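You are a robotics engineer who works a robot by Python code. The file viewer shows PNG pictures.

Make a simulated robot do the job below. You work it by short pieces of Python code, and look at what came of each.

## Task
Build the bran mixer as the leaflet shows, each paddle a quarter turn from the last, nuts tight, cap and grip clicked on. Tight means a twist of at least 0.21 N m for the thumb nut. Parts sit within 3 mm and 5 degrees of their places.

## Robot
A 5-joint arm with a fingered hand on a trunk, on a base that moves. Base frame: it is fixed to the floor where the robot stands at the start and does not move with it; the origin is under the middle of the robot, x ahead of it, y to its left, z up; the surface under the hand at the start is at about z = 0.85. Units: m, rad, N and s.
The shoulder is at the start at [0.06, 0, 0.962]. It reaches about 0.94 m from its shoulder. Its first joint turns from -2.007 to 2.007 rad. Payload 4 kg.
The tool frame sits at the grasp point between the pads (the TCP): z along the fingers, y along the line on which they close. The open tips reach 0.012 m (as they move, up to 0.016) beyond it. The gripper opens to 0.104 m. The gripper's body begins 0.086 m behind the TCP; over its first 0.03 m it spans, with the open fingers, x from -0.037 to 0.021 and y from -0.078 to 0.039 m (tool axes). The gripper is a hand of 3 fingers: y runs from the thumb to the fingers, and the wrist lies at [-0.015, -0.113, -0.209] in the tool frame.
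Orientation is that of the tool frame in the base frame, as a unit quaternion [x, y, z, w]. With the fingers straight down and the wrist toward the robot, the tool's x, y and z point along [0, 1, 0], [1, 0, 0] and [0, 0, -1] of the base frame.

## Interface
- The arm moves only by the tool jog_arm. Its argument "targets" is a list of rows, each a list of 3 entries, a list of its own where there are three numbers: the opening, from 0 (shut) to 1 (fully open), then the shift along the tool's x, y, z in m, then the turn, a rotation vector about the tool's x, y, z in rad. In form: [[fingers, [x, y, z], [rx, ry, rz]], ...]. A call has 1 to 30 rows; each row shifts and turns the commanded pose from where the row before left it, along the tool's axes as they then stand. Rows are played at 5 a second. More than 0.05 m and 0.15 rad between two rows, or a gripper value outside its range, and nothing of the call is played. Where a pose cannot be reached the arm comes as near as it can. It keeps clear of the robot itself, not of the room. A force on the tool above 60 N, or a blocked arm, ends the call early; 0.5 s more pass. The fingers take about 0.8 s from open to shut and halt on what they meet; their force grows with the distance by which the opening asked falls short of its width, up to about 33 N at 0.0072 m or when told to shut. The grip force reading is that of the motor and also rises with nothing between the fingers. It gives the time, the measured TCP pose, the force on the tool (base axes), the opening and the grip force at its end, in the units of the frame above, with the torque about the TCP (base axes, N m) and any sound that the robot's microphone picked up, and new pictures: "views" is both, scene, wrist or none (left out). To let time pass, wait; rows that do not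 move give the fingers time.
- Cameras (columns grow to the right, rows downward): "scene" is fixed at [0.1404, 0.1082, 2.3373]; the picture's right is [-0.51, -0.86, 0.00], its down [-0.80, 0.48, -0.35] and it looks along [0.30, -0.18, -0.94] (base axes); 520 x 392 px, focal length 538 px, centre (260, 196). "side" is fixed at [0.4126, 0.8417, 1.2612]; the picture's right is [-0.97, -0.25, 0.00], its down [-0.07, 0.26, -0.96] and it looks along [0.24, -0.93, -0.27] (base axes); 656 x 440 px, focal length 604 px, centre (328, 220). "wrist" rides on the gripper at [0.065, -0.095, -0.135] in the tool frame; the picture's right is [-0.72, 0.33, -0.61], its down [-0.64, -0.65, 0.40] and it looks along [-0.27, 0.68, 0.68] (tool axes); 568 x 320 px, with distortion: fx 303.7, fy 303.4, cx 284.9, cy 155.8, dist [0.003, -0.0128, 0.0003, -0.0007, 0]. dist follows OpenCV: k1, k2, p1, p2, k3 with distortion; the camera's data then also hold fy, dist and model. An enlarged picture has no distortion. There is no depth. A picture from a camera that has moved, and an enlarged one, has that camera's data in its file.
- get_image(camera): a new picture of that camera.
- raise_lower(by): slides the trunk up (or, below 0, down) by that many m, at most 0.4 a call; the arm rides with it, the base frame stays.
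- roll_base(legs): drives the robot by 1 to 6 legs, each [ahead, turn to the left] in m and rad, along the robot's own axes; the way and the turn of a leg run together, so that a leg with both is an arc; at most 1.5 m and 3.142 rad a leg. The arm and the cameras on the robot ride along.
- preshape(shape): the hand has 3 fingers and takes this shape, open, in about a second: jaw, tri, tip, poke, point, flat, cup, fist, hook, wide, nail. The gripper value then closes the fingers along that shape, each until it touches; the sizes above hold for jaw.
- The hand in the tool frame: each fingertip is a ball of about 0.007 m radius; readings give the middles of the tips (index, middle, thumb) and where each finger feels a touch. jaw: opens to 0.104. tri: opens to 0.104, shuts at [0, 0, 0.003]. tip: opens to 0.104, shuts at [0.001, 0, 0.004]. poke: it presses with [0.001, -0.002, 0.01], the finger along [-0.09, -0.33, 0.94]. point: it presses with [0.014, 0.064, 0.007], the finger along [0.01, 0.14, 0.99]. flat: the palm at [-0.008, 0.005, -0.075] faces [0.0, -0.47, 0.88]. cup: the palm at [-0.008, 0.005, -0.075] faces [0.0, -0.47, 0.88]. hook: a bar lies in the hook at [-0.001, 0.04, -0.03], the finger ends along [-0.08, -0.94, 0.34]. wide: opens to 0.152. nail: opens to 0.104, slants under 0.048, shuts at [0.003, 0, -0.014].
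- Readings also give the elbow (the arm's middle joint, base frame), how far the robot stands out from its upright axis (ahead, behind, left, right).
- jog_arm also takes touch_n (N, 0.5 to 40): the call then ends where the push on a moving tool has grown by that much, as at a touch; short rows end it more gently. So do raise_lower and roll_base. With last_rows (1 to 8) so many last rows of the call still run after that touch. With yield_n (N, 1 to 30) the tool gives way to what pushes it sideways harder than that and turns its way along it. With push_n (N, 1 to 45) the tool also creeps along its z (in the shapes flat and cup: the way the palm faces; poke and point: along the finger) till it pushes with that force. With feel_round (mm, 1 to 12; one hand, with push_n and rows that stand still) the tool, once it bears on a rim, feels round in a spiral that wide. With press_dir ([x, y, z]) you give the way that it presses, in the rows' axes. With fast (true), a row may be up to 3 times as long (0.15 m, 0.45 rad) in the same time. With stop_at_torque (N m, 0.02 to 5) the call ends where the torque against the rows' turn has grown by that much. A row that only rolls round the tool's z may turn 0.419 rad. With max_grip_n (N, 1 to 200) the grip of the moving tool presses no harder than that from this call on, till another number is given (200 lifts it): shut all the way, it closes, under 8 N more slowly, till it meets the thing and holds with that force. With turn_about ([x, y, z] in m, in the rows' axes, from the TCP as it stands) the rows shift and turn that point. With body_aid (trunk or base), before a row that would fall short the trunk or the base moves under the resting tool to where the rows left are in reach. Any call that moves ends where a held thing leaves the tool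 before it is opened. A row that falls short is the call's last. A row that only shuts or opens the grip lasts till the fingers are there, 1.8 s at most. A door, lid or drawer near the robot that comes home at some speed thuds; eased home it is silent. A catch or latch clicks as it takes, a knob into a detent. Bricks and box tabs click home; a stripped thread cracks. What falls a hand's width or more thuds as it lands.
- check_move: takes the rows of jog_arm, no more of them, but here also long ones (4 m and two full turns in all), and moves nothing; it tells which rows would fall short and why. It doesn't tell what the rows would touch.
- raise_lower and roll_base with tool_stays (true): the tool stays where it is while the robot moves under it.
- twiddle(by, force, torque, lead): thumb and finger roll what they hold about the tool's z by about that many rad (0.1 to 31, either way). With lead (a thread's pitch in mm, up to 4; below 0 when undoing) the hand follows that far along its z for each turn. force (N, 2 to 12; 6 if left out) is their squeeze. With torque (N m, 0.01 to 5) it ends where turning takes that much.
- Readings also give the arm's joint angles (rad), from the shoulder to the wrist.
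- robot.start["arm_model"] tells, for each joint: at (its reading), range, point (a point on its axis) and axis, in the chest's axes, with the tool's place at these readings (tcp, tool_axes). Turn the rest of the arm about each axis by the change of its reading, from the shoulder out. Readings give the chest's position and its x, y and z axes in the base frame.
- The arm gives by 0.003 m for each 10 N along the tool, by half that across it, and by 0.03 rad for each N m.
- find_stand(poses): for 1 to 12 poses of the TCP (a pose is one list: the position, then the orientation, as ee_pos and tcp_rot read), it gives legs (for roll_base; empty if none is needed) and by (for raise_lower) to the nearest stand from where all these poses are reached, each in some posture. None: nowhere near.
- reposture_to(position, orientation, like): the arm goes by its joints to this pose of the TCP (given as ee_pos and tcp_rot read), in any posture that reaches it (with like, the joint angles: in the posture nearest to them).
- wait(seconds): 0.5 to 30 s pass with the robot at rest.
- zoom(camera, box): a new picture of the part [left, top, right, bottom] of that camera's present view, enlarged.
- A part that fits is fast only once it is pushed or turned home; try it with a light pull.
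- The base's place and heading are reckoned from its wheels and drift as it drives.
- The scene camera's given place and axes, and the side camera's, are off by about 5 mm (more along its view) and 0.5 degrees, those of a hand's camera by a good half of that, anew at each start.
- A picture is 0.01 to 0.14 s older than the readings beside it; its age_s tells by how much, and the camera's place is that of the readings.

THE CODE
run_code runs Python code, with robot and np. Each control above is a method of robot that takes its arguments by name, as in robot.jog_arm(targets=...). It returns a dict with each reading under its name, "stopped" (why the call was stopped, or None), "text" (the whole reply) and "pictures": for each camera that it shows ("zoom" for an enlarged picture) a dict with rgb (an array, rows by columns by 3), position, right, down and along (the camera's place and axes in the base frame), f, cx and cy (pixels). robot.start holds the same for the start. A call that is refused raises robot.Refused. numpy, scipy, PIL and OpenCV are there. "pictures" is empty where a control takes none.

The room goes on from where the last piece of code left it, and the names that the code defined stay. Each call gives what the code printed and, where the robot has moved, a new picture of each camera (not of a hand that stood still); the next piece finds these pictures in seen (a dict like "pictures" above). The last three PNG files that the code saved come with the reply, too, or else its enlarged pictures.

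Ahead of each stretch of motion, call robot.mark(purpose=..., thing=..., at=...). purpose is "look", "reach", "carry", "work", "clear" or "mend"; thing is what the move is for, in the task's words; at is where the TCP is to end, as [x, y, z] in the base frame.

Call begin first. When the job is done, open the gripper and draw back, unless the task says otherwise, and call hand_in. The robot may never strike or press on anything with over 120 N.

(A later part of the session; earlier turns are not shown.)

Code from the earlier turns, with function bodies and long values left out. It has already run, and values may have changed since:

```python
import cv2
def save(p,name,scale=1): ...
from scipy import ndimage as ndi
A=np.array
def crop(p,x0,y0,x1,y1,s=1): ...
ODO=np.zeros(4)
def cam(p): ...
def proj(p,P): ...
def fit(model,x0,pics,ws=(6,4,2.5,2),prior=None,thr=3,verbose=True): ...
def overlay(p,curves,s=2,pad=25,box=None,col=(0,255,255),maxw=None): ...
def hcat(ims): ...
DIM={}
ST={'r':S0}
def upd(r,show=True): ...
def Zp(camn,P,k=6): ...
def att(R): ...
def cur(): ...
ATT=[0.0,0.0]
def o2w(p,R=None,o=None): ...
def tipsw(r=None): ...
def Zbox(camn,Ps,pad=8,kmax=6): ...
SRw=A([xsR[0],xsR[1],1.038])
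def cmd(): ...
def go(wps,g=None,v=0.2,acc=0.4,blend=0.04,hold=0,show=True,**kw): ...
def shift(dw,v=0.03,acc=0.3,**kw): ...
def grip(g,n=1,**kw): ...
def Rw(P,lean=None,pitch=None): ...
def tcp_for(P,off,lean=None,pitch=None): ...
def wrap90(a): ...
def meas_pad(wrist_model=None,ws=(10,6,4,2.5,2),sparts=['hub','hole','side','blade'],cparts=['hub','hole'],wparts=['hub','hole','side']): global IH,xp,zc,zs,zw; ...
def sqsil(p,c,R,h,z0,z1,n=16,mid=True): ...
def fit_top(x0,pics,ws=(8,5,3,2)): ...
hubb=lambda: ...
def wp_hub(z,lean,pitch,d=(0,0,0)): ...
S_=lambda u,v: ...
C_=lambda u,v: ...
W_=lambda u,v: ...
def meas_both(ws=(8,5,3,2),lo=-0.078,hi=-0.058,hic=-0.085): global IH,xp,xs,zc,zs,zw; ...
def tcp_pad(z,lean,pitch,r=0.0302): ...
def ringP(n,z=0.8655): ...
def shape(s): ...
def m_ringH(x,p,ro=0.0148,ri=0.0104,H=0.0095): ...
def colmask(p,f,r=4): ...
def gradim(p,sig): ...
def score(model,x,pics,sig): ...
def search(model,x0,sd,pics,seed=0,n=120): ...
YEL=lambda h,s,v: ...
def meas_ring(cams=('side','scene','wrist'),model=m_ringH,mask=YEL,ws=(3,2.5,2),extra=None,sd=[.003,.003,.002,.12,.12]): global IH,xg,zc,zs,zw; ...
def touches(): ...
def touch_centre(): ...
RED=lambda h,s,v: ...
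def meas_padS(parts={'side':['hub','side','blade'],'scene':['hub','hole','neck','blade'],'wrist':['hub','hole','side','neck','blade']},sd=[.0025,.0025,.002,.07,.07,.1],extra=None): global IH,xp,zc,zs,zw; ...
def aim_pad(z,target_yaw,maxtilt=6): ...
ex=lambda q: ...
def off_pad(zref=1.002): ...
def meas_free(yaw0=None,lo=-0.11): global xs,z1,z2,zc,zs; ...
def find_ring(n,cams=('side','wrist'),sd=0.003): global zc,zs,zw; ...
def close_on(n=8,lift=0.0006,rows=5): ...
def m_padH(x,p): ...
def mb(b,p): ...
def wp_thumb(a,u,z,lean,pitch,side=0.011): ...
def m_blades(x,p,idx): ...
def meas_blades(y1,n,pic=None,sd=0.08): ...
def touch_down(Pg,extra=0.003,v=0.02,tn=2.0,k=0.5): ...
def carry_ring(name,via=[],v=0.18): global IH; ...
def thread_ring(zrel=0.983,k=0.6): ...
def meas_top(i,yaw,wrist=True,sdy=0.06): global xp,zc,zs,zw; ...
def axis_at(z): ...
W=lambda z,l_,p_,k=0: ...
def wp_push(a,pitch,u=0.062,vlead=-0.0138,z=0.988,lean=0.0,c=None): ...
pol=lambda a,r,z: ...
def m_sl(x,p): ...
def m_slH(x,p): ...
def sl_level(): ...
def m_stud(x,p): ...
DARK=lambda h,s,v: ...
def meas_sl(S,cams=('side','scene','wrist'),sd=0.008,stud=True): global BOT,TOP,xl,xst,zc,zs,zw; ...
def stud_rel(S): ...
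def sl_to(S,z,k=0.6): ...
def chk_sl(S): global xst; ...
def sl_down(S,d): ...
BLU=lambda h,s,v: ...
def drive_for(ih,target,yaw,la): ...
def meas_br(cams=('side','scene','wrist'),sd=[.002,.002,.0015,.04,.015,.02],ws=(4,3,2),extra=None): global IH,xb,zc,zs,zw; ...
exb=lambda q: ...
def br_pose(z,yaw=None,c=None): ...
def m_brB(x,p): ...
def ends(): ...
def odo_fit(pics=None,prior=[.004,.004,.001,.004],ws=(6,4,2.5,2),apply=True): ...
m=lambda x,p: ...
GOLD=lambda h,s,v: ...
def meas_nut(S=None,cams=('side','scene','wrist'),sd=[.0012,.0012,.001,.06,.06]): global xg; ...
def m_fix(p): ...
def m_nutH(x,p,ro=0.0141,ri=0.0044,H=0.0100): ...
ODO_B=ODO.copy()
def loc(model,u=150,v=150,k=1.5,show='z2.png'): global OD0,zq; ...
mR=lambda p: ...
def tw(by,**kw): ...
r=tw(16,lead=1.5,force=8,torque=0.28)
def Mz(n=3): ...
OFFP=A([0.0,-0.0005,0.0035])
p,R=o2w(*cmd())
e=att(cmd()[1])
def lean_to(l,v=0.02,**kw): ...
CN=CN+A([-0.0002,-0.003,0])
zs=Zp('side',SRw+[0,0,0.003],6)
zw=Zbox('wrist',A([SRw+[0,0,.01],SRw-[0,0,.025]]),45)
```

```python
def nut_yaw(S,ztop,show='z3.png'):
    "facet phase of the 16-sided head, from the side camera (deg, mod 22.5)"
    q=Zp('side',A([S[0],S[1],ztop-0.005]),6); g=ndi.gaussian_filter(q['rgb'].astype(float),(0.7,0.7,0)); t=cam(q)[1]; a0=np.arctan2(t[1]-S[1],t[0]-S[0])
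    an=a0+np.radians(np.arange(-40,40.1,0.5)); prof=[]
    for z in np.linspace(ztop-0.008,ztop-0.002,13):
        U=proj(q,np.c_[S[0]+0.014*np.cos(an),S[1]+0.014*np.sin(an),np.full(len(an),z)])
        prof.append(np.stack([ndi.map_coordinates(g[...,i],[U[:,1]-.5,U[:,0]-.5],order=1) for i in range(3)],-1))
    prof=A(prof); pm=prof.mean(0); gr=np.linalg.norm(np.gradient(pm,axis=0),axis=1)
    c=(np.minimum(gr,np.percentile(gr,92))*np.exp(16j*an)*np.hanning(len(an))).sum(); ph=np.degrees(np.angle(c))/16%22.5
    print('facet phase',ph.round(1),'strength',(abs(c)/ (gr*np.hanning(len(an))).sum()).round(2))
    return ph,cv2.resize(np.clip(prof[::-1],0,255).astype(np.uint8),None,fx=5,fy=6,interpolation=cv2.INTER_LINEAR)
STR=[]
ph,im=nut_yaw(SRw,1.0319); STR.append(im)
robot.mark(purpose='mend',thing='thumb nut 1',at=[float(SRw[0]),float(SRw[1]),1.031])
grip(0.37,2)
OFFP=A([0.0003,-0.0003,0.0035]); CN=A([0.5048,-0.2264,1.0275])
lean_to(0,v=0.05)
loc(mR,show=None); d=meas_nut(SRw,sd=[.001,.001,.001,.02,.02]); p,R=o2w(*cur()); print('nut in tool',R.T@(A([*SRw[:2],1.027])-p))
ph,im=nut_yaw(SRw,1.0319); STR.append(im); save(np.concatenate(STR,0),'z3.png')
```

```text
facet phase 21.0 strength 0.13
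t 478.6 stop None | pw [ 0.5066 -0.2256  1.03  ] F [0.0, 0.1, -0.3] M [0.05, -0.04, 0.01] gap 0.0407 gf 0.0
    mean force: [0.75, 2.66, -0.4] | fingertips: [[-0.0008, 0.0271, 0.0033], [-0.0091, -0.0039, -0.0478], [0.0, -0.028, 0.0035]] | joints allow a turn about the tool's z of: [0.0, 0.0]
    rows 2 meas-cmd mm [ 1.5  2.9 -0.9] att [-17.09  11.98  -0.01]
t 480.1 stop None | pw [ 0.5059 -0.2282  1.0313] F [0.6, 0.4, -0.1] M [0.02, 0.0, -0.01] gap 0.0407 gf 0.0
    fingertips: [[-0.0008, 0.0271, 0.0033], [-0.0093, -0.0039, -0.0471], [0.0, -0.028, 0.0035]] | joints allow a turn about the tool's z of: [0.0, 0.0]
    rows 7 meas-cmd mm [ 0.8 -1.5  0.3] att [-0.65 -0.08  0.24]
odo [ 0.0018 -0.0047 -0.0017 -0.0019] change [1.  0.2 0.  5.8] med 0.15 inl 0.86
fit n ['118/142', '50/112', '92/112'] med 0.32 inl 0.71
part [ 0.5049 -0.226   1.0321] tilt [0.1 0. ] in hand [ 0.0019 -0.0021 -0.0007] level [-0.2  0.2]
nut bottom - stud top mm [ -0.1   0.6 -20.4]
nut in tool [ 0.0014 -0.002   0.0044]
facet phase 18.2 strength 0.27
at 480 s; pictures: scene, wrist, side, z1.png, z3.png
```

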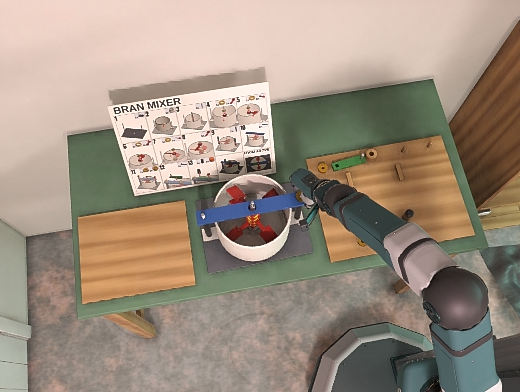

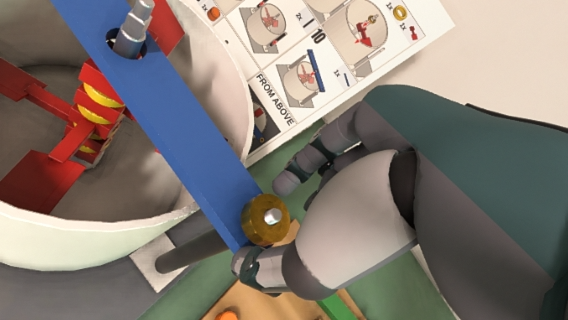

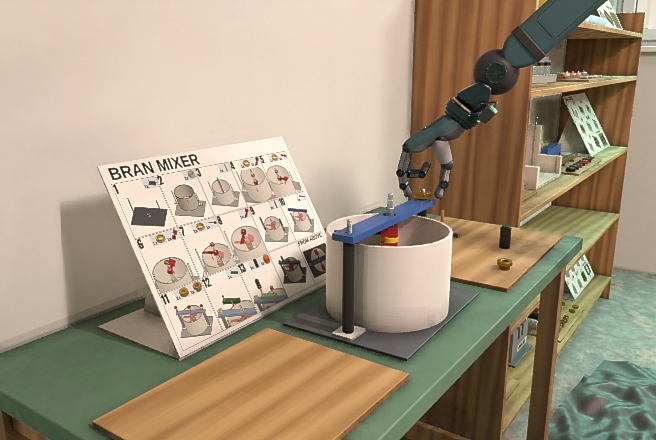

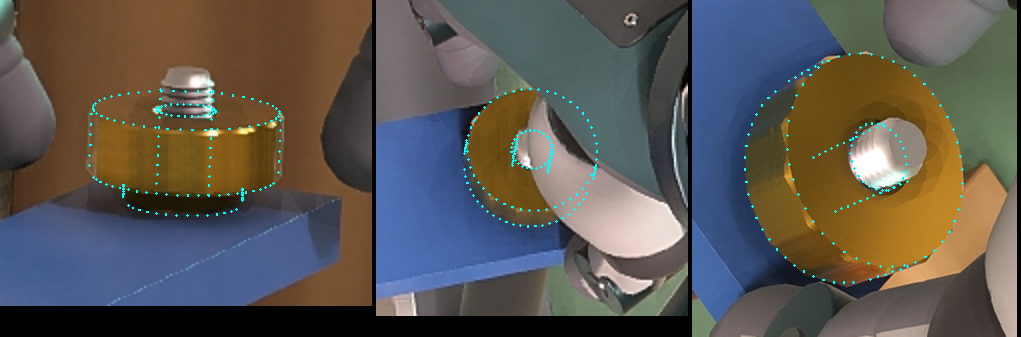

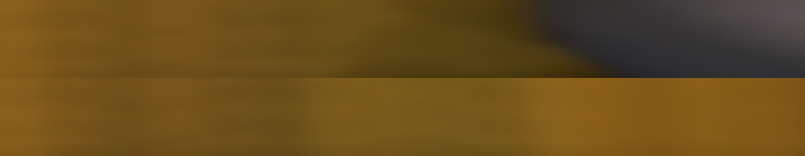

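```python
robot.mark(purpose='work',thing='thumb nut 1',at=[float(SRw[0]),float(SRw[1]),1.031])
shift([-0.0015,0.0012,0],v=0.01,show=False)
r=tw(2.0,lead=1.5,force=12); print(r['text'].split('chest axes')[1])
loc(mR,show=None); d=meas_nut(SRw,sd=[.001,.001,.001,.02,.02]); p,R=o2w(*cur()); print('nut in tool',R.T@(A([*SRw[:2],1.027])-p))
ph,im=nut_yaw(SRw,1.0319); STR.append(im); save(np.concatenate(STR,0),'z3.png')
```

```text
t 494.1 stop None | pw [ 0.5041 -0.2256  1.0318] F [0.2, 0.1, 0.2] M [-0.01, -0.02, 0.0] gap 0.0312 gf 0.1
    mean force: [0.01, -0.04, 0.01] | fingertips: [[0.0083, 0.0222, 0.0037], [-0.0088, -0.0042, -0.0512], [-0.0076, -0.0193, 0.0027]] | fingers rolled: 1.955 | strokes: 5
: [[0.3427, 0.9394, 0.0], [-0.9394, 0.3427, 0.0001], [0.0001, -0.0001, 1.0]]
fingers rolled: 1.955
strokes: 5
odo [ 0.0022 -0.0048 -0.0035 -0.0021] change [ 0.5 -0.  -1.9 -0.2] med 0.15 inl 0.81
fit n ['114/142', '46/112', '87/112'] med 0.39 inl 0.76
part [ 0.5048 -0.2258  1.0321] tilt [0.2 0.1] in hand [-0.0001  0.0002 -0.0022] level [-0.2  0.1]
nut bottom - stud top mm [ -0.2   0.8 -20.4]
nut in tool [-0.0009  0.0004  0.0029]
facet phase 0.3 strength 0.31
at 494 s; pictures: scene, wrist, side, z1.png, z3.png
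```

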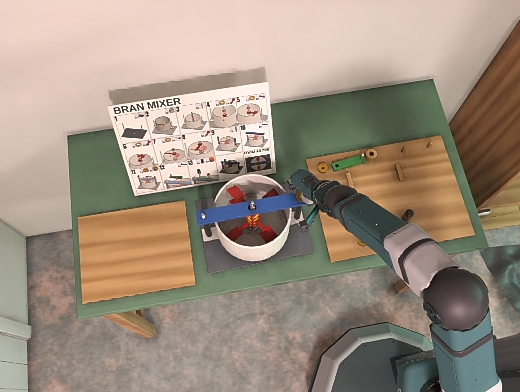

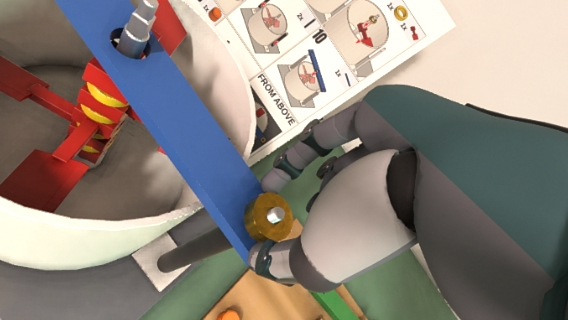

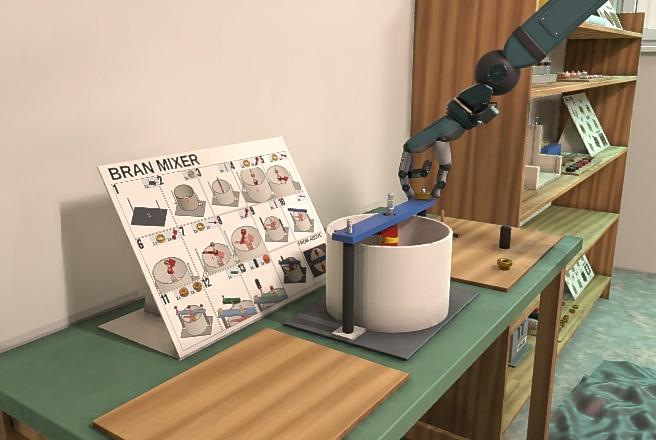

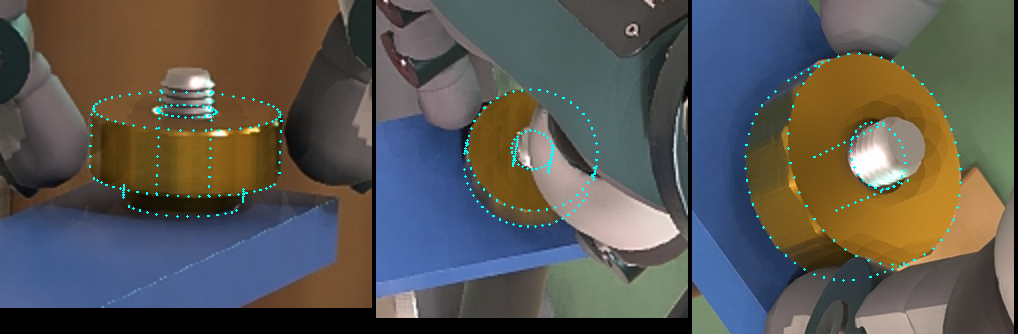

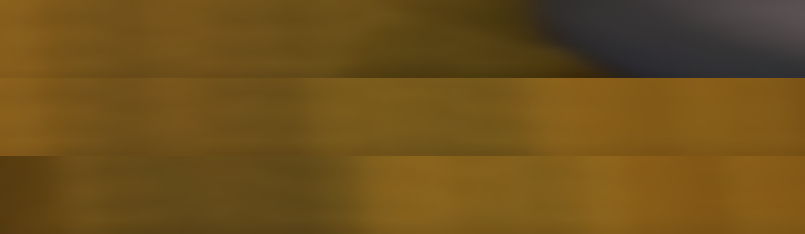

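```python
r=tw(4.0,lead=1.5,force=12,torque=0.24); print(r['text'].split('chest axes')[1])
loc(mR,show=None); d=meas_nut(SRw,sd=[.001,.001,.001,.02,.02]); p,R=o2w(*cur()); print('nut in tool',R.T@(A([*SRw[:2],1.027])-p))
ph,im=nut_yaw(SRw,1.0319); STR.append(im); save(np.concatenate(STR,0),'z3.png')
```

```text
t 508.1 stop the wrist has no room to roll | pw [ 0.505  -0.2246  1.0299] F [0.6, 0.8, 0.2] M [0.02, -0.01, 0.03] gap 0.0227 gf 11.8
    mean force: [0.91, 0.82, 0.12] | fingertips: [[-0.0001, 0.0195, 0.0039], [-0.0092, -0.003, -0.0596], [-0.0006, -0.0179, 0.0031]] | touch: [[-0.0022, 0.0148, 0.0037], -, [-0.0019, -0.0131, 0.003]] | fingers rolled: 0.995 | strokes: 2 | stopped: the wrist has no room to roll
: [[0.3425, 0.9395, -0.0002], [-0.9395, 0.3425, 0.0003], [0.0003, 0.0001, 1.0]]
fingers rolled: 0.995
strokes: 2
stopped: the wrist has no room to roll
odo [ 0.0014 -0.0047 -0.0032 -0.0022] change [-0.8  0.1  0.3 -0.2] med 0.17 inl 0.87
fit n ['99/142', '37/112', '62/112'] med 0.39 inl 0.71
part [ 0.5047 -0.2257  1.0319] tilt [0.  0.4] in hand [-0.0012  0.0005 -0.0017] level [ 0.  -0.3]
nut bottom - stud top mm [ -0.4   0.8 -20.6]
nut in tool [-0.0021  0.0008  0.0032]
facet phase 19.4 strength 0.26
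at 508 s; pictures: scene, wrist, side, z1.png, z3.png
```

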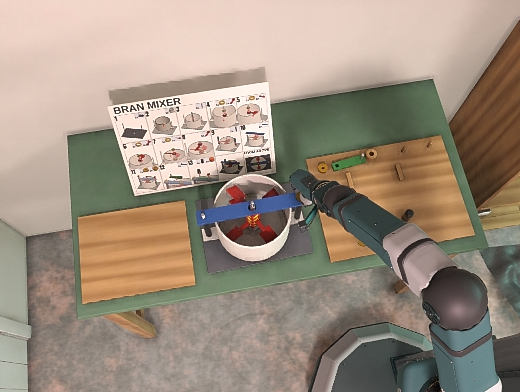

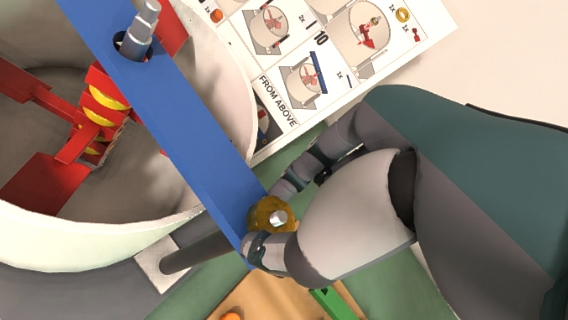

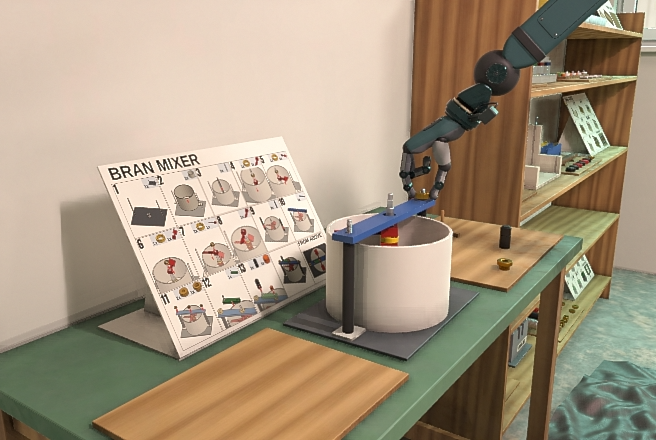

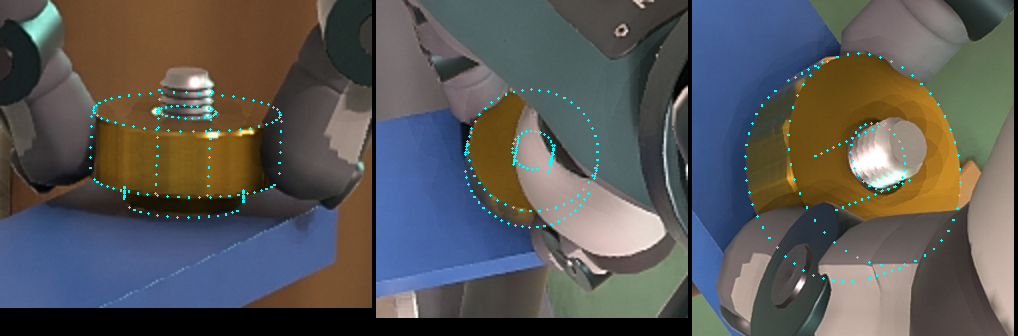

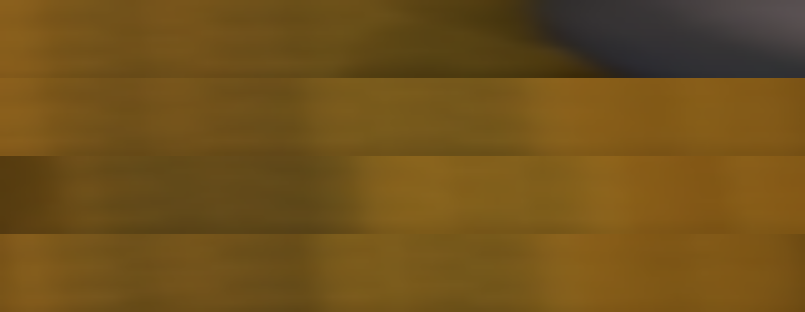

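```python
ODO[2]=-0.0022
grip(0.38,2,show=False)
OFFP=A([-0.003,0,0.0035]); CN=A([0.5049,-0.2262,1.0270]); l0=np.radians(-6); ATT[:]=[l0,0]; Pn=tcp_for(CN,OFFP)
go([dict(p=o2w(cmd()[0])+[0,0,0.012],lean=0),Pn+[0,0,0.02]],v=0.06,blend=0.005,show=False)
shape('jaw')
go([dict(p=Pn+[0,0,0.012],g=0.45),dict(p=Pn,g=0.42)],v=0.03,blend=0.004,hold=1)
loc(mR,show=None); d=meas_nut(SRw,sd=[.001,.001,.001,.02,.02]); p,R=o2w(*cur()); print('nut in tool',R.T@(xg[:3]-[0,0,0.005]-p))
ph,im=nut_yaw(SRw,1.0319); STR.append(im); print(Mz(3))
```

```text
t 513.5 stop None | pw [ 0.5037 -0.2238  1.0301] F [-0.2, -1.0, 0.9] M [-0.01, -0.02, 0.01] gap 0.0432 gf 0.0
    fingertips: [[0.0057, 0.026, 0.0039], [-0.0103, 0.0272, 0.0036], [0.0006, -0.0278, 0.0035]] | joints allow a turn about the tool's z of: [0.0, 0.0]
    rows 5 meas-cmd mm [-0.7 -0.9 -0.1] att [ 8.05 -5.92  0.17]
odo [ 0.0015 -0.0049 -0.003  -0.0023] change [ 0.1 -0.2 -0.8 -0.1] med 0.21 inl 0.79
fit n ['113/142', '22/112', '95/112'] med 0.37 inl 0.79
part [ 0.5047 -0.2257  1.0321] tilt [0.1 0.2] in hand [-0.0021  0.0007 -0.0026] level [-6.  0.]
nut bottom - stud top mm [ -0.3   0.8 -20.4]
nut in tool [-0.0016  0.0007  0.0024]
facet phase 19.6 strength 0.27
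[-0.0025 -0.0025  0.0025]
at 515 s; pictures: scene, wrist, side, z1.png
```

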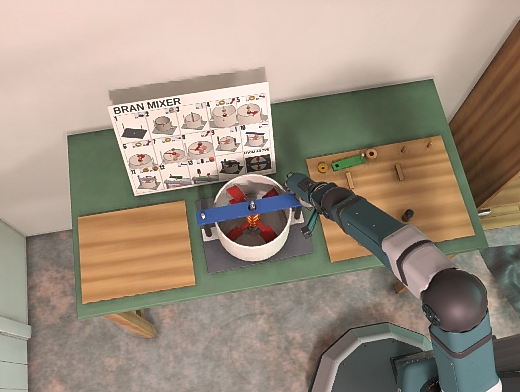

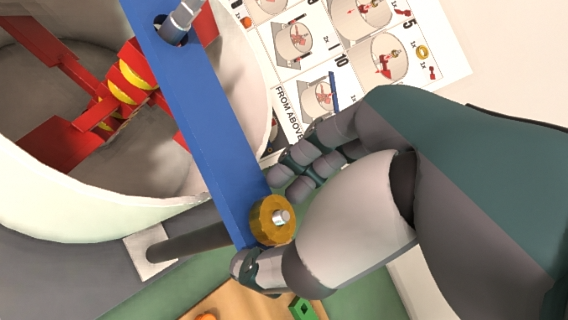

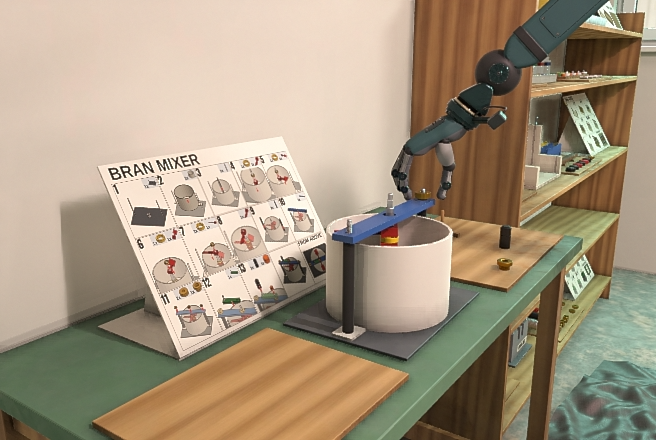

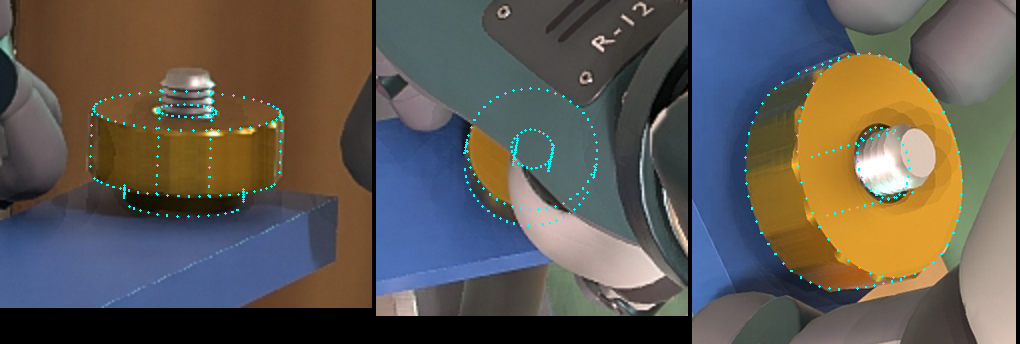

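```python
def twist(S,n=1):
    rs=[ST['r']]+[upd(robot.wait(seconds=0.5),False) for i in range(n)]
    M=np.mean([r['moment'] for r in rs],0); F=A(rs[-1]['mean force']); p,R=o2w(*cur()); r_=A([S[0],S[1],p[2]])-p
    T=M[2]-(r_[0]*F[1]-r_[1]*F[0]); e=np.degrees(att(R))
    print(f"yaw {e[0]:.1f} lean {e[1]:.1f} Mz {M[2]:.3f} twist {T:.3f} F {F.round(1)} Mxy {M[:2].round(2)} gf {rs[-1]['finger_force']} nut in tool {(R.T@r_*1000).round(1)[:2]} tips",(A(rs[-1]['fingertips'])*1000).round(1).tolist())
    return T,F
SN=A([0.5048,-0.2260])
grip(0,4,max_grip_n=30,show=False); twist(SN); print(touches())
nut_yaw(SRw,1.0319)
l=-6
for i in range(4):
    l+=2; CN=CN-cmd()[1][:,0]*[1,1,0]*0.0008
    lean_to(l,show=False); T,F=twist(SN); nut_yaw(SRw,1.0319)
    if T>0.27 or np.linalg.norm(F)>15: break
zs=Zp('side',SRw+[0,0,0.003],6); zw=Zbox('wrist',A([SRw+[0,0,.01],SRw-[0,0,.025]]),45); save(hcat([crop(zs,228,120,428,320,3)['rgb'],crop(zw,0,0,568,320,1.8)['rgb']]),'z3.png')
```

```text
yaw 8.2 lean -5.9 Mz 0.035 twist 0.010 F [0.3 7.9 0. ] Mxy [ 0.03 -0.03] gf 30.2 nut in tool [-5.2  2.3] tips [[6.6, 12.4, 3.2], [-11.9, 17.9, 4.8], [2.7, -10.3, 1.3]]
[array([0.0035, 0.0112, 0.0034]), array([-0.0095,  0.0164,  0.0033]), array([ 0.0025, -0.0082,  0.0008])]
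facet phase 20.6 strength 0.3
yaw 5.4 lean -3.8 Mz 0.105 twist 0.068 F [ 0.3 12.  -0.6] Mxy [-0.   -0.05] gf 29.8 nut in tool [-7.8  2.2] tips [[6.6, 12.4, 3.2], [-11.6, 18.7, 4.0], [1.7, -10.1, 0.9]]
facet phase 20.1 strength 0.3
yaw 2.5 lean -1.9 Mz 0.025 twist -0.030 F [-0.2 15.6  0.1] Mxy [-0.02 -0.08] gf 30.5 nut in tool [-5.8  3.3] tips [[8.9, 9.2, 2.4], [-12.4, 19.1, 3.8], [1.9, -11.2, 0.4]]
facet phase 5.8 strength 0.29
at 521 s; pictures: scene, wrist, side, z3.png
```

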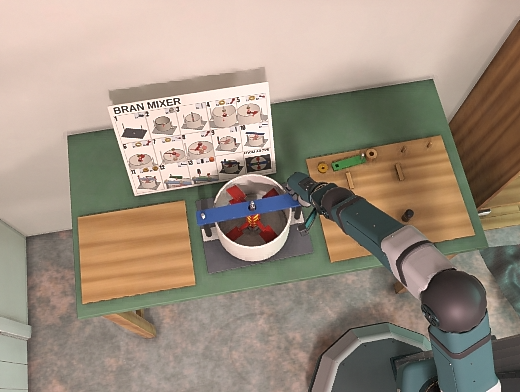

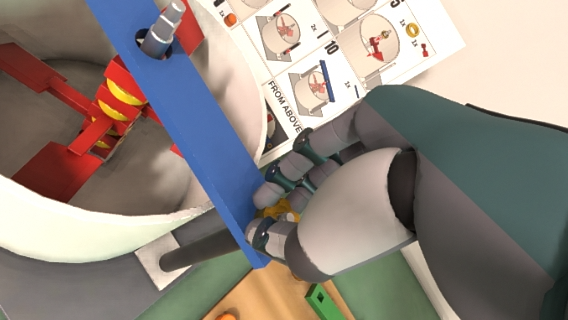

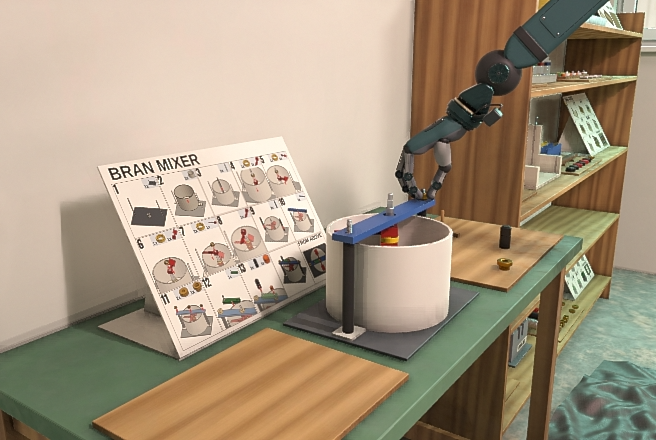

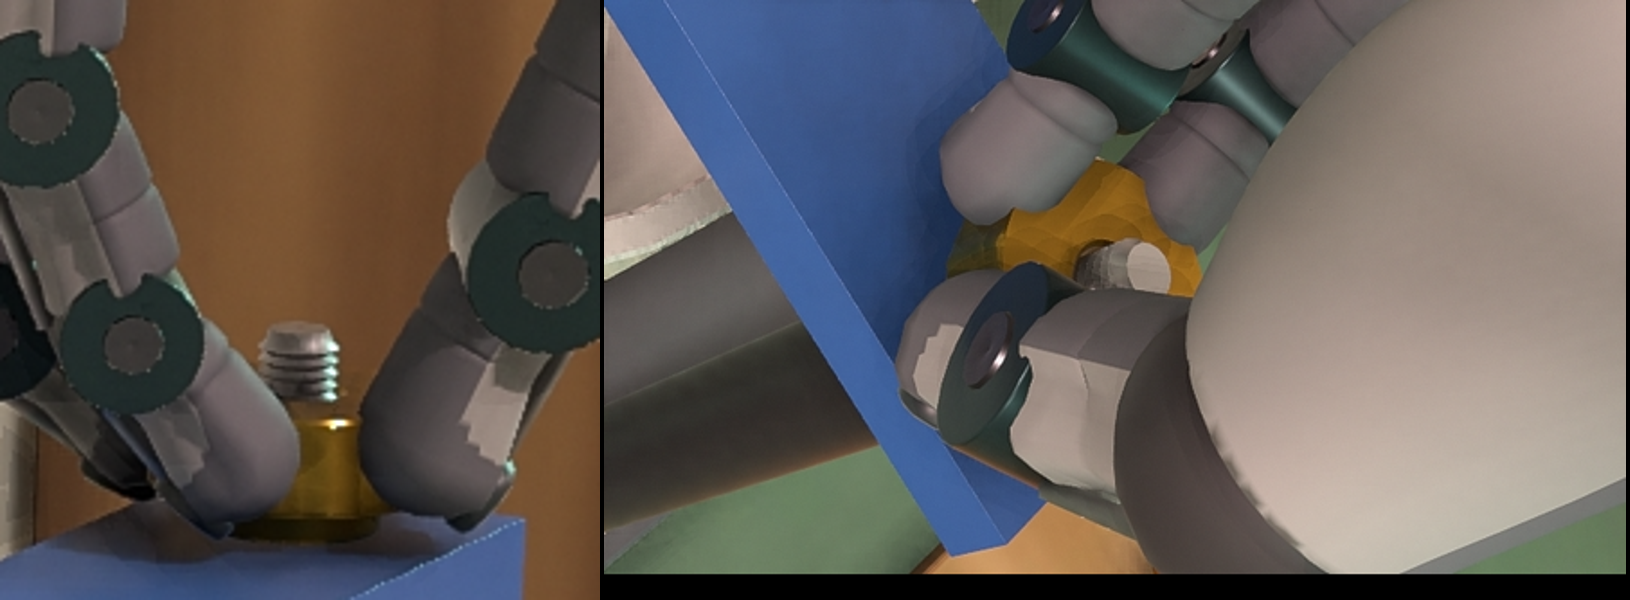

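```python
robot.mark(purpose='mend',thing='thumb nut 1',at=[float(SRw[0]),float(SRw[1]),1.031])
grip(0.42,2,show=False)
ph,im=nut_yaw(SRw,1.0319); STR.append(im)
OFFP=A([0.0005,0,0.0035]); CN=A([0.5050,-0.2262,1.0262]); ATT[:]=[np.radians(18),0]; Pn=tcp_for(CN,OFFP); e=att(cmd()[1])
for l in (18,25,32,40): print(l,np.degrees(att(Rw(tcp_for(CN,OFFP,np.radians(l),0),np.radians(l),0))).round(1))
go([dict(p=o2w(cmd()[0])+[0,0.002,0.014],lean=e[1]),Pn+[0,0,0.022]],v=0.08,blend=0.005,show=False)
shape('tip')
go([dict(p=Pn+[0,0,0.012],g=0.42),dict(p=Pn,g=0.38)],v=0.03,blend=0.004,hold=1)
loc(mR,show='z2.png'); d=meas_nut(SRw,sd=[.001,.001,.001,.02,.02]); p,R=o2w(*cur()); print('nut in tool',R.T@(xg[:3]-[0,0,0.005]-p))
ph,im=nut_yaw(SRw,1.0319); STR.append(im); print(Mz(2)); save(np.concatenate(STR[1:],0),'z3.png')
```

```text
facet phase 19.8 strength 0.27
18 [-24.5  18.    0. ]
25 [-31.9  25.    0. ]
32 [-37.9  32.   -0. ]
40 [-43.5  40.   -0. ]
t 528.8 stop None | pw [ 0.5051 -0.2275  1.029 ] F [1.3, 0.2, -0.2] M [-0.01, 0.0, -0.01] gap 0.0396 gf 0.1
    fingertips: [[-0.0003, 0.0269, 0.0043], [-0.009, -0.0037, -0.0479], [-0.001, -0.0271, 0.0028]] | joints allow a turn about the tool's z of: [0.0, 0.0]
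    rows 6 meas-cmd mm [ 0.7  0.1 -0.4] att [-24.42  17.94   0.22]
odo [ 0.0015 -0.0038 -0.0029 -0.0024] change [-0.   1.2  0.1 -0.1] med 0.16 inl 0.85
fit n ['77/142', '69/112', '64/112'] med 0.72 inl 0.67
part [ 0.5058 -0.2264  1.0292] tilt [13.1 -1.5] in hand [0.0003 0.0007 0.    ] level [ 5.4 -3.8]
nut bottom - stud top mm [  1.2   3.4 -23. ]
nut in tool [-0.0013  0.0007  0.0048]
facet phase 20.7 strength 0.25
[ 0.0033 -0.0067  0.0067]
at 530 s; pictures: scene, wrist, side, z2.png, z1.png, z3.png
```

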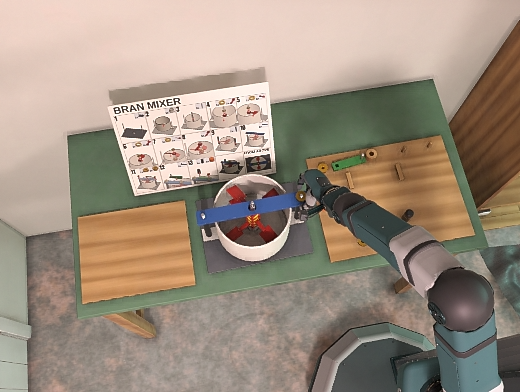

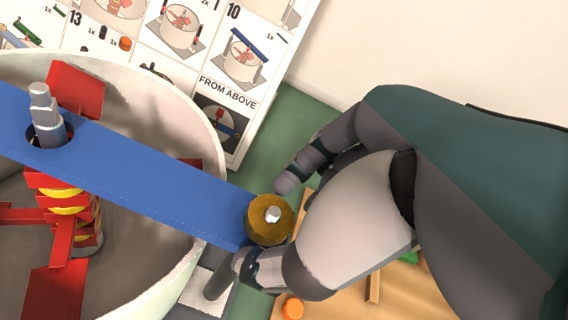

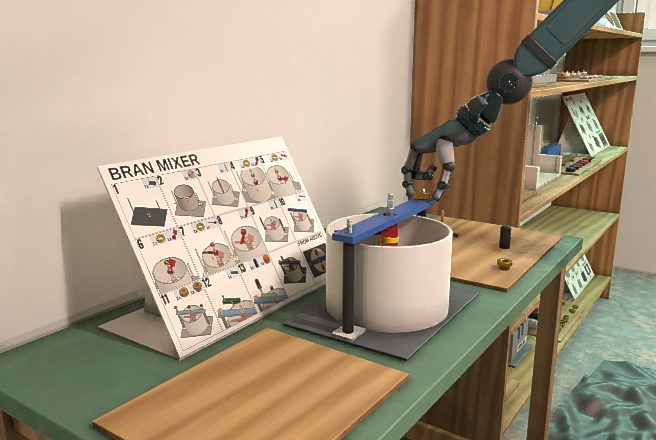

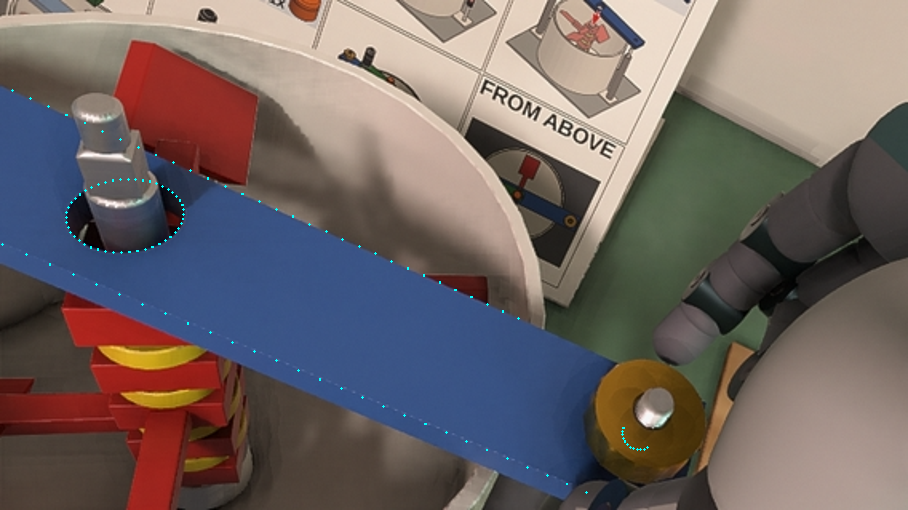

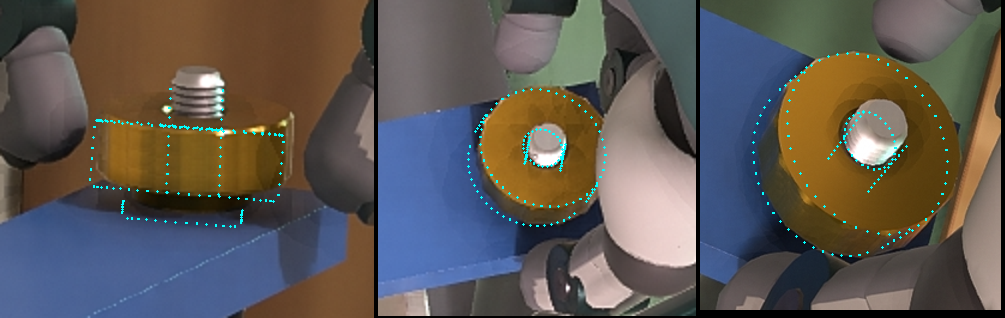

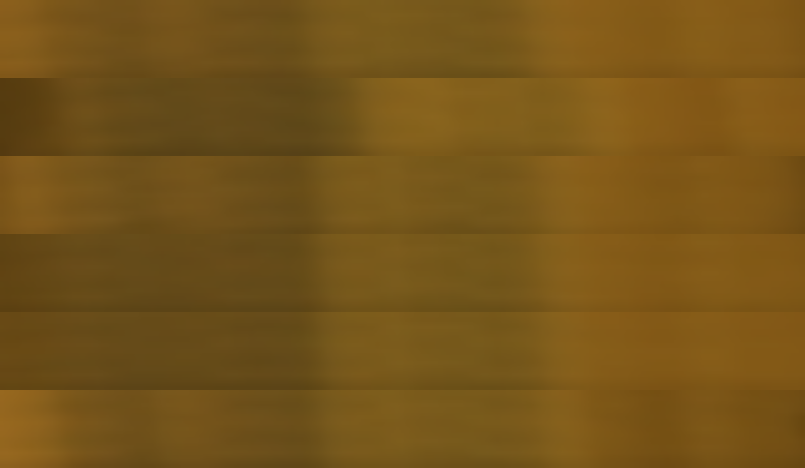

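```python
robot.mark(purpose='work',thing='thumb nut 1',at=[float(SRw[0]),float(SRw[1]),1.030])
p,R=o2w(*cur()); print('nut in tool',R.T@(A([*SN,1.027])-p))
grip(0,4,max_grip_n=26,show=False); twist(SN); print(touches())
def phs(S): 
    import io,contextlib
    with contextlib.redirect_stdout(io.StringIO()): ph,im=nut_yaw(S,1.0319)
    STR.append(im); return round(ph,1)
STR=[]; print(phs(SRw))
l=18
for i in range(4):
    l+=3
    lean_to(l,show=False); T,F=twist(SN); print('   phase',phs(SRw))
    if T>0.27 or np.linalg.norm(F)>15: break
zs=Zp('side',SRw+[0,0,0.003],6); zw=Zbox('wrist',A([SRw+[0,0,.01],SRw-[0,0,.025]]),45); save(hcat([crop(zs,228,120,428,320,3)['rgb'],crop(zw,0,0,568,320,1.8)['rgb']]),'z3.png'); save(np.concatenate(STR,0),'z2.png')
```

```text
nut in tool [-0.0004 -0.0003  0.002 ]
yaw -24.5 lean 17.9 Mz 0.045 twist 0.045 F [0.4 0.3 0.2] Mxy [-0.  0.] gf 26.2 nut in tool [-0.1  0.3] tips [[-0.2, 16.9, 2.8], [-8.5, -3.7, -57.8], [-0.2, -16.6, 3.3]]
[array([0.0007, 0.0143, 0.0026]), None, array([ 0.0002, -0.0131,  0.0033])]
0.2
yaw -27.5 lean 20.8 Mz 0.105 twist 0.104 F [2.5 1.4 0.7] Mxy [0.01 0.04] gf 26.0 nut in tool [-0.2  0.4] tips [[0.1, 16.9, 3.1], [-9.1, -3.4, -57.5], [-0.8, -17.6, 1.9]]
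   phase 0.4
yaw -30.5 lean 24.0 Mz 0.190 twist 0.189 F [1.2 2.  0.5] Mxy [0.04 0.06] gf 25.4 nut in tool [-0.3  0.5] tips [[0.1, 16.9, 3.1], [-9.2, -1.5, -59.6], [-2.4, -17.1, 2.0]]
   phase 1.0
yaw -33.4 lean 26.7 Mz 0.300 twist 0.304 F [1.2 4.  0.1] Mxy [-0.01  0.  ] gf 25.8 nut in tool [ 0.2 -1.1] tips [[0.1, 16.9, 3.1], [-9.2, -1.5, -59.6], [-0.9, -17.3, 2.1]]
   phase 1.7
at 538 s; pictures: scene, wrist, side, z3.png, z2.png
```

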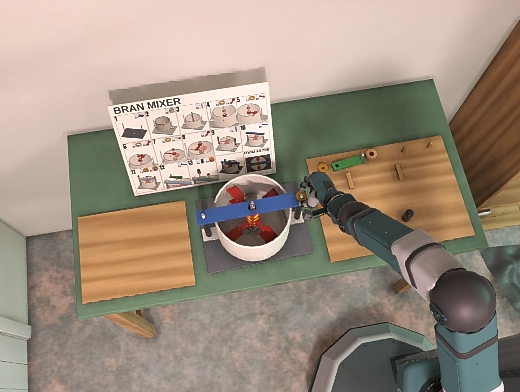

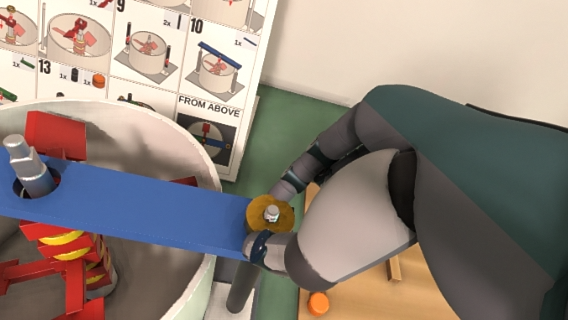

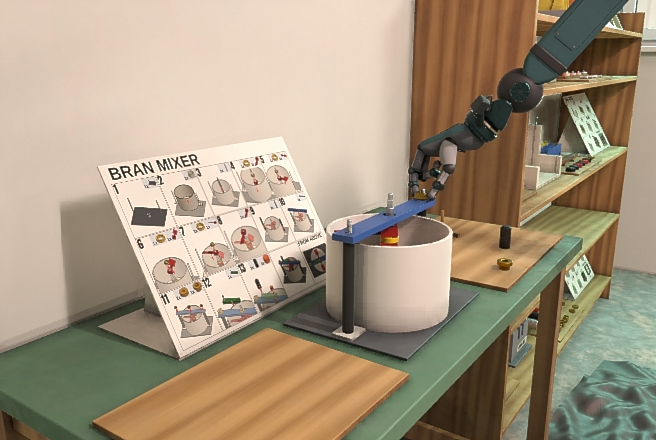

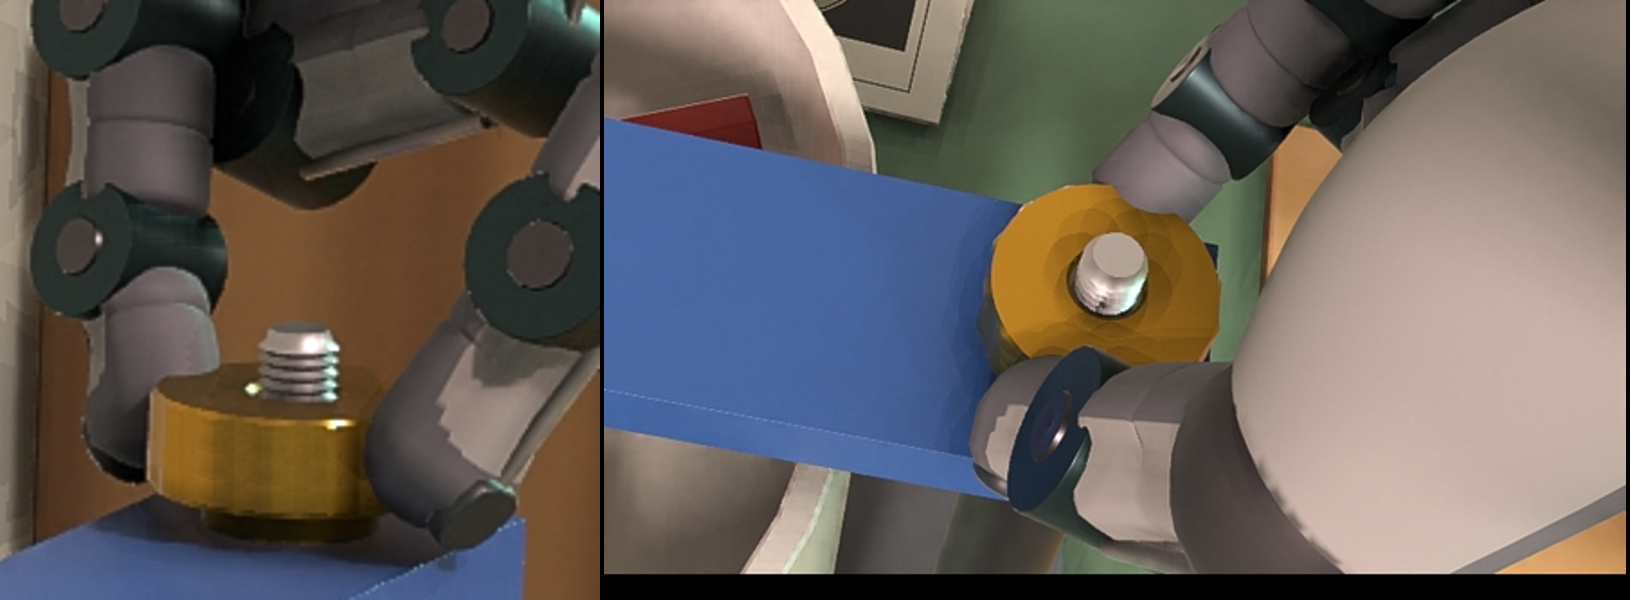

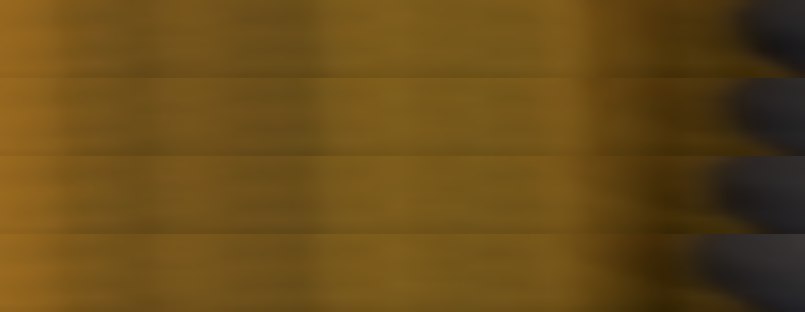

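```python
T,F=twist(SN,4); p,R=o2w(*cur())
for t in touches():
    if t is not None: w=p+R@t; print('touch: radius from stud',np.linalg.norm(w[:2]-SN).round(4),'z',w[2].round(4))
print(tipsw(), phs(SRw))
zc=Zp('scene',SRw,6); save(crop(zc,180,116,340,276,5),'z1.png')
```

```text
yaw -33.4 lean 26.7 Mz 0.330 twist 0.333 F [ 2.2  3.2 -0.6] Mxy [-0.01 -0.03] gf 26.0 nut in tool [ 0.3 -0.9] tips [[0.1, 16.9, 3.1], [-9.2, -1.5, -59.6], [-0.6, -16.3, 1.6]]
touch: radius from stud 0.0166 z 1.026
touch: radius from stud 0.0122 z 1.026
[[ 0.5204 -0.2349  1.0263]
 [ 0.4848 -0.2552  1.0783]
 [ 0.4918 -0.2176  1.0273]] 1.7
at 540 s; pictures: scene, wrist, side, z1.png
```

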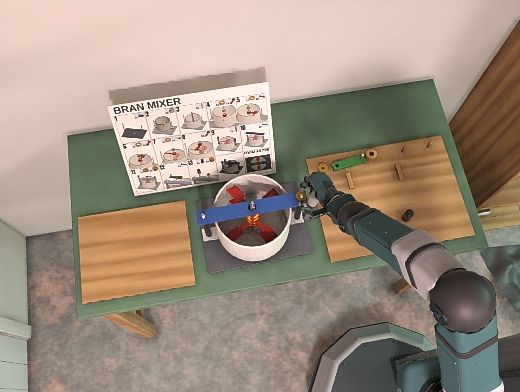

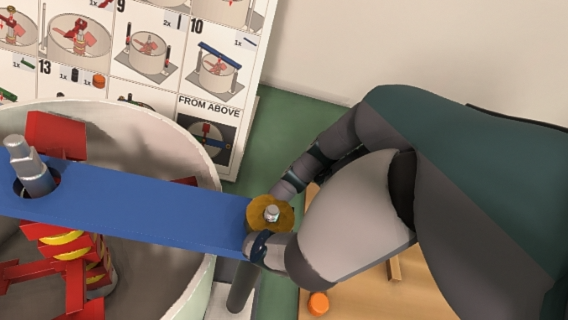

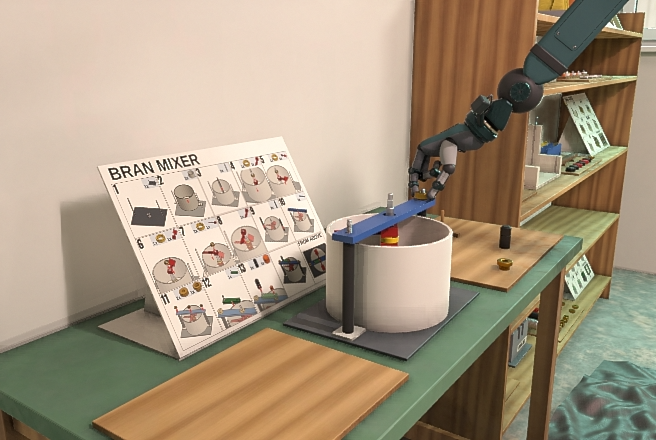

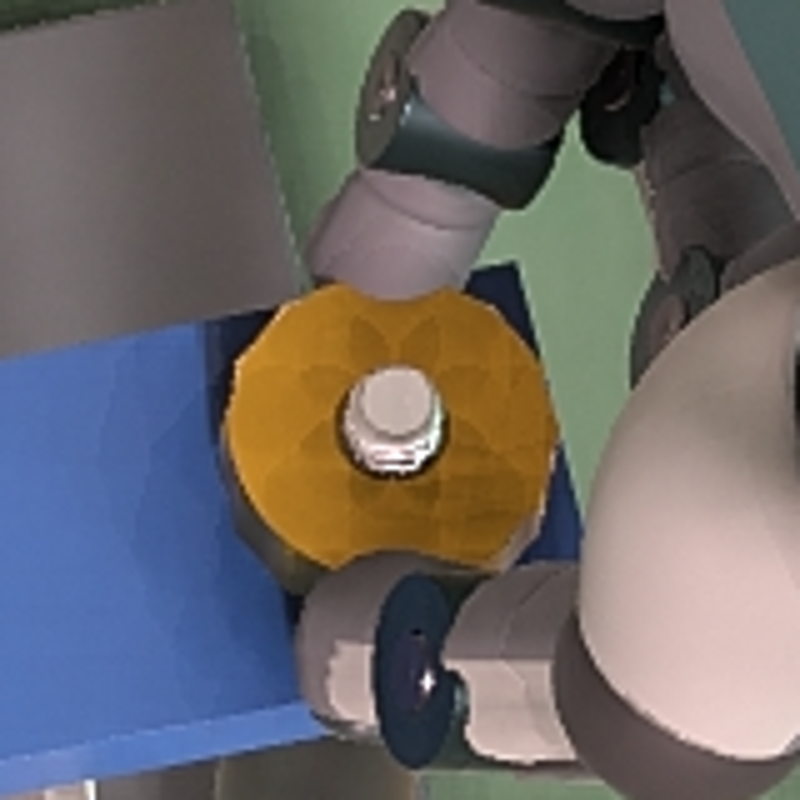

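```python
P=o2w(cmd()[0]); e=att(cmd()[1])
robot.mark(purpose='clear',thing='thumb nut 1',at=[float(P[0]),float(P[1]),1.06])
grip(0.39,2,show=False); STR=STR[:1]+STR[-1:]; print(phs(SRw))
ODO_A=ODO.copy(); print(ODO_A,ODO_B)
ATT[:]=[0,0]; OFFN=A([0.0,-0.001,0.004]); Pg=tcp_for([*DIM['n1'][:2],0.8668],OFFN)
robot.mark(purpose='reach',thing='thumb nut 2',at=[float(a) for a in Pg])
go([dict(p=P+[0,0,0.045],lean=e[1]*0.85),dict(p=Pg*[1,1,0]+[0,0,1.03]),Pg+[0,0,0.03]],g=0.39,v=0.15,acc=0.3,blend=0.025,hold=1)
print(phs(SRw)); save(np.concatenate(STR,0),'z2.png')
zw=Zbox('wrist',A([DIM['n1'][:3]+[0,0.01,0.02],DIM['n1'][:3]-[0,0,0.03]]),45); zw['wk']=2
m=lambda x,p:m_nutH([x[0],x[1],0.8716,0,0],p)
x=search(m,DIM['n1'][:2],[.002,.002],[zw],n=50); x=fit(m,x,[zw],ws=(4,3,2)); print((x-DIM['n1'][:2])*1000); save(overlay(zw,m(x,zw),s=1.5,box='all'),'z1.png')
```

```text
21.5
[ 0.0015 -0.0038 -0.0029 -0.0024] [ 0.0005 -0.0046 -0.0018 -0.004 ]
t 546.2 stop None | pw [ 0.5937 -0.3687  0.9008] F [-0.2, -0.1, -0.7] M [-0.01, -0.01, -0.01] gap 0.0404 gf 0.0
    fingertips: [[0.0001, 0.0268, 0.0042], [-0.0088, -0.0038, -0.0481], [0.0001, -0.0283, 0.0032]] | joints allow a turn about the tool's z of: [0.0, 0.0]
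    rows 16 meas-cmd mm [1.  0.8 0. ] att [-12.5   -0.02   0.16]
19.6
fit n ['103/112'] med 0.32 inl 0.86
[0.216  2.1191]
at 546 s; pictures: scene, wrist, side, z2.png, z1.png
```

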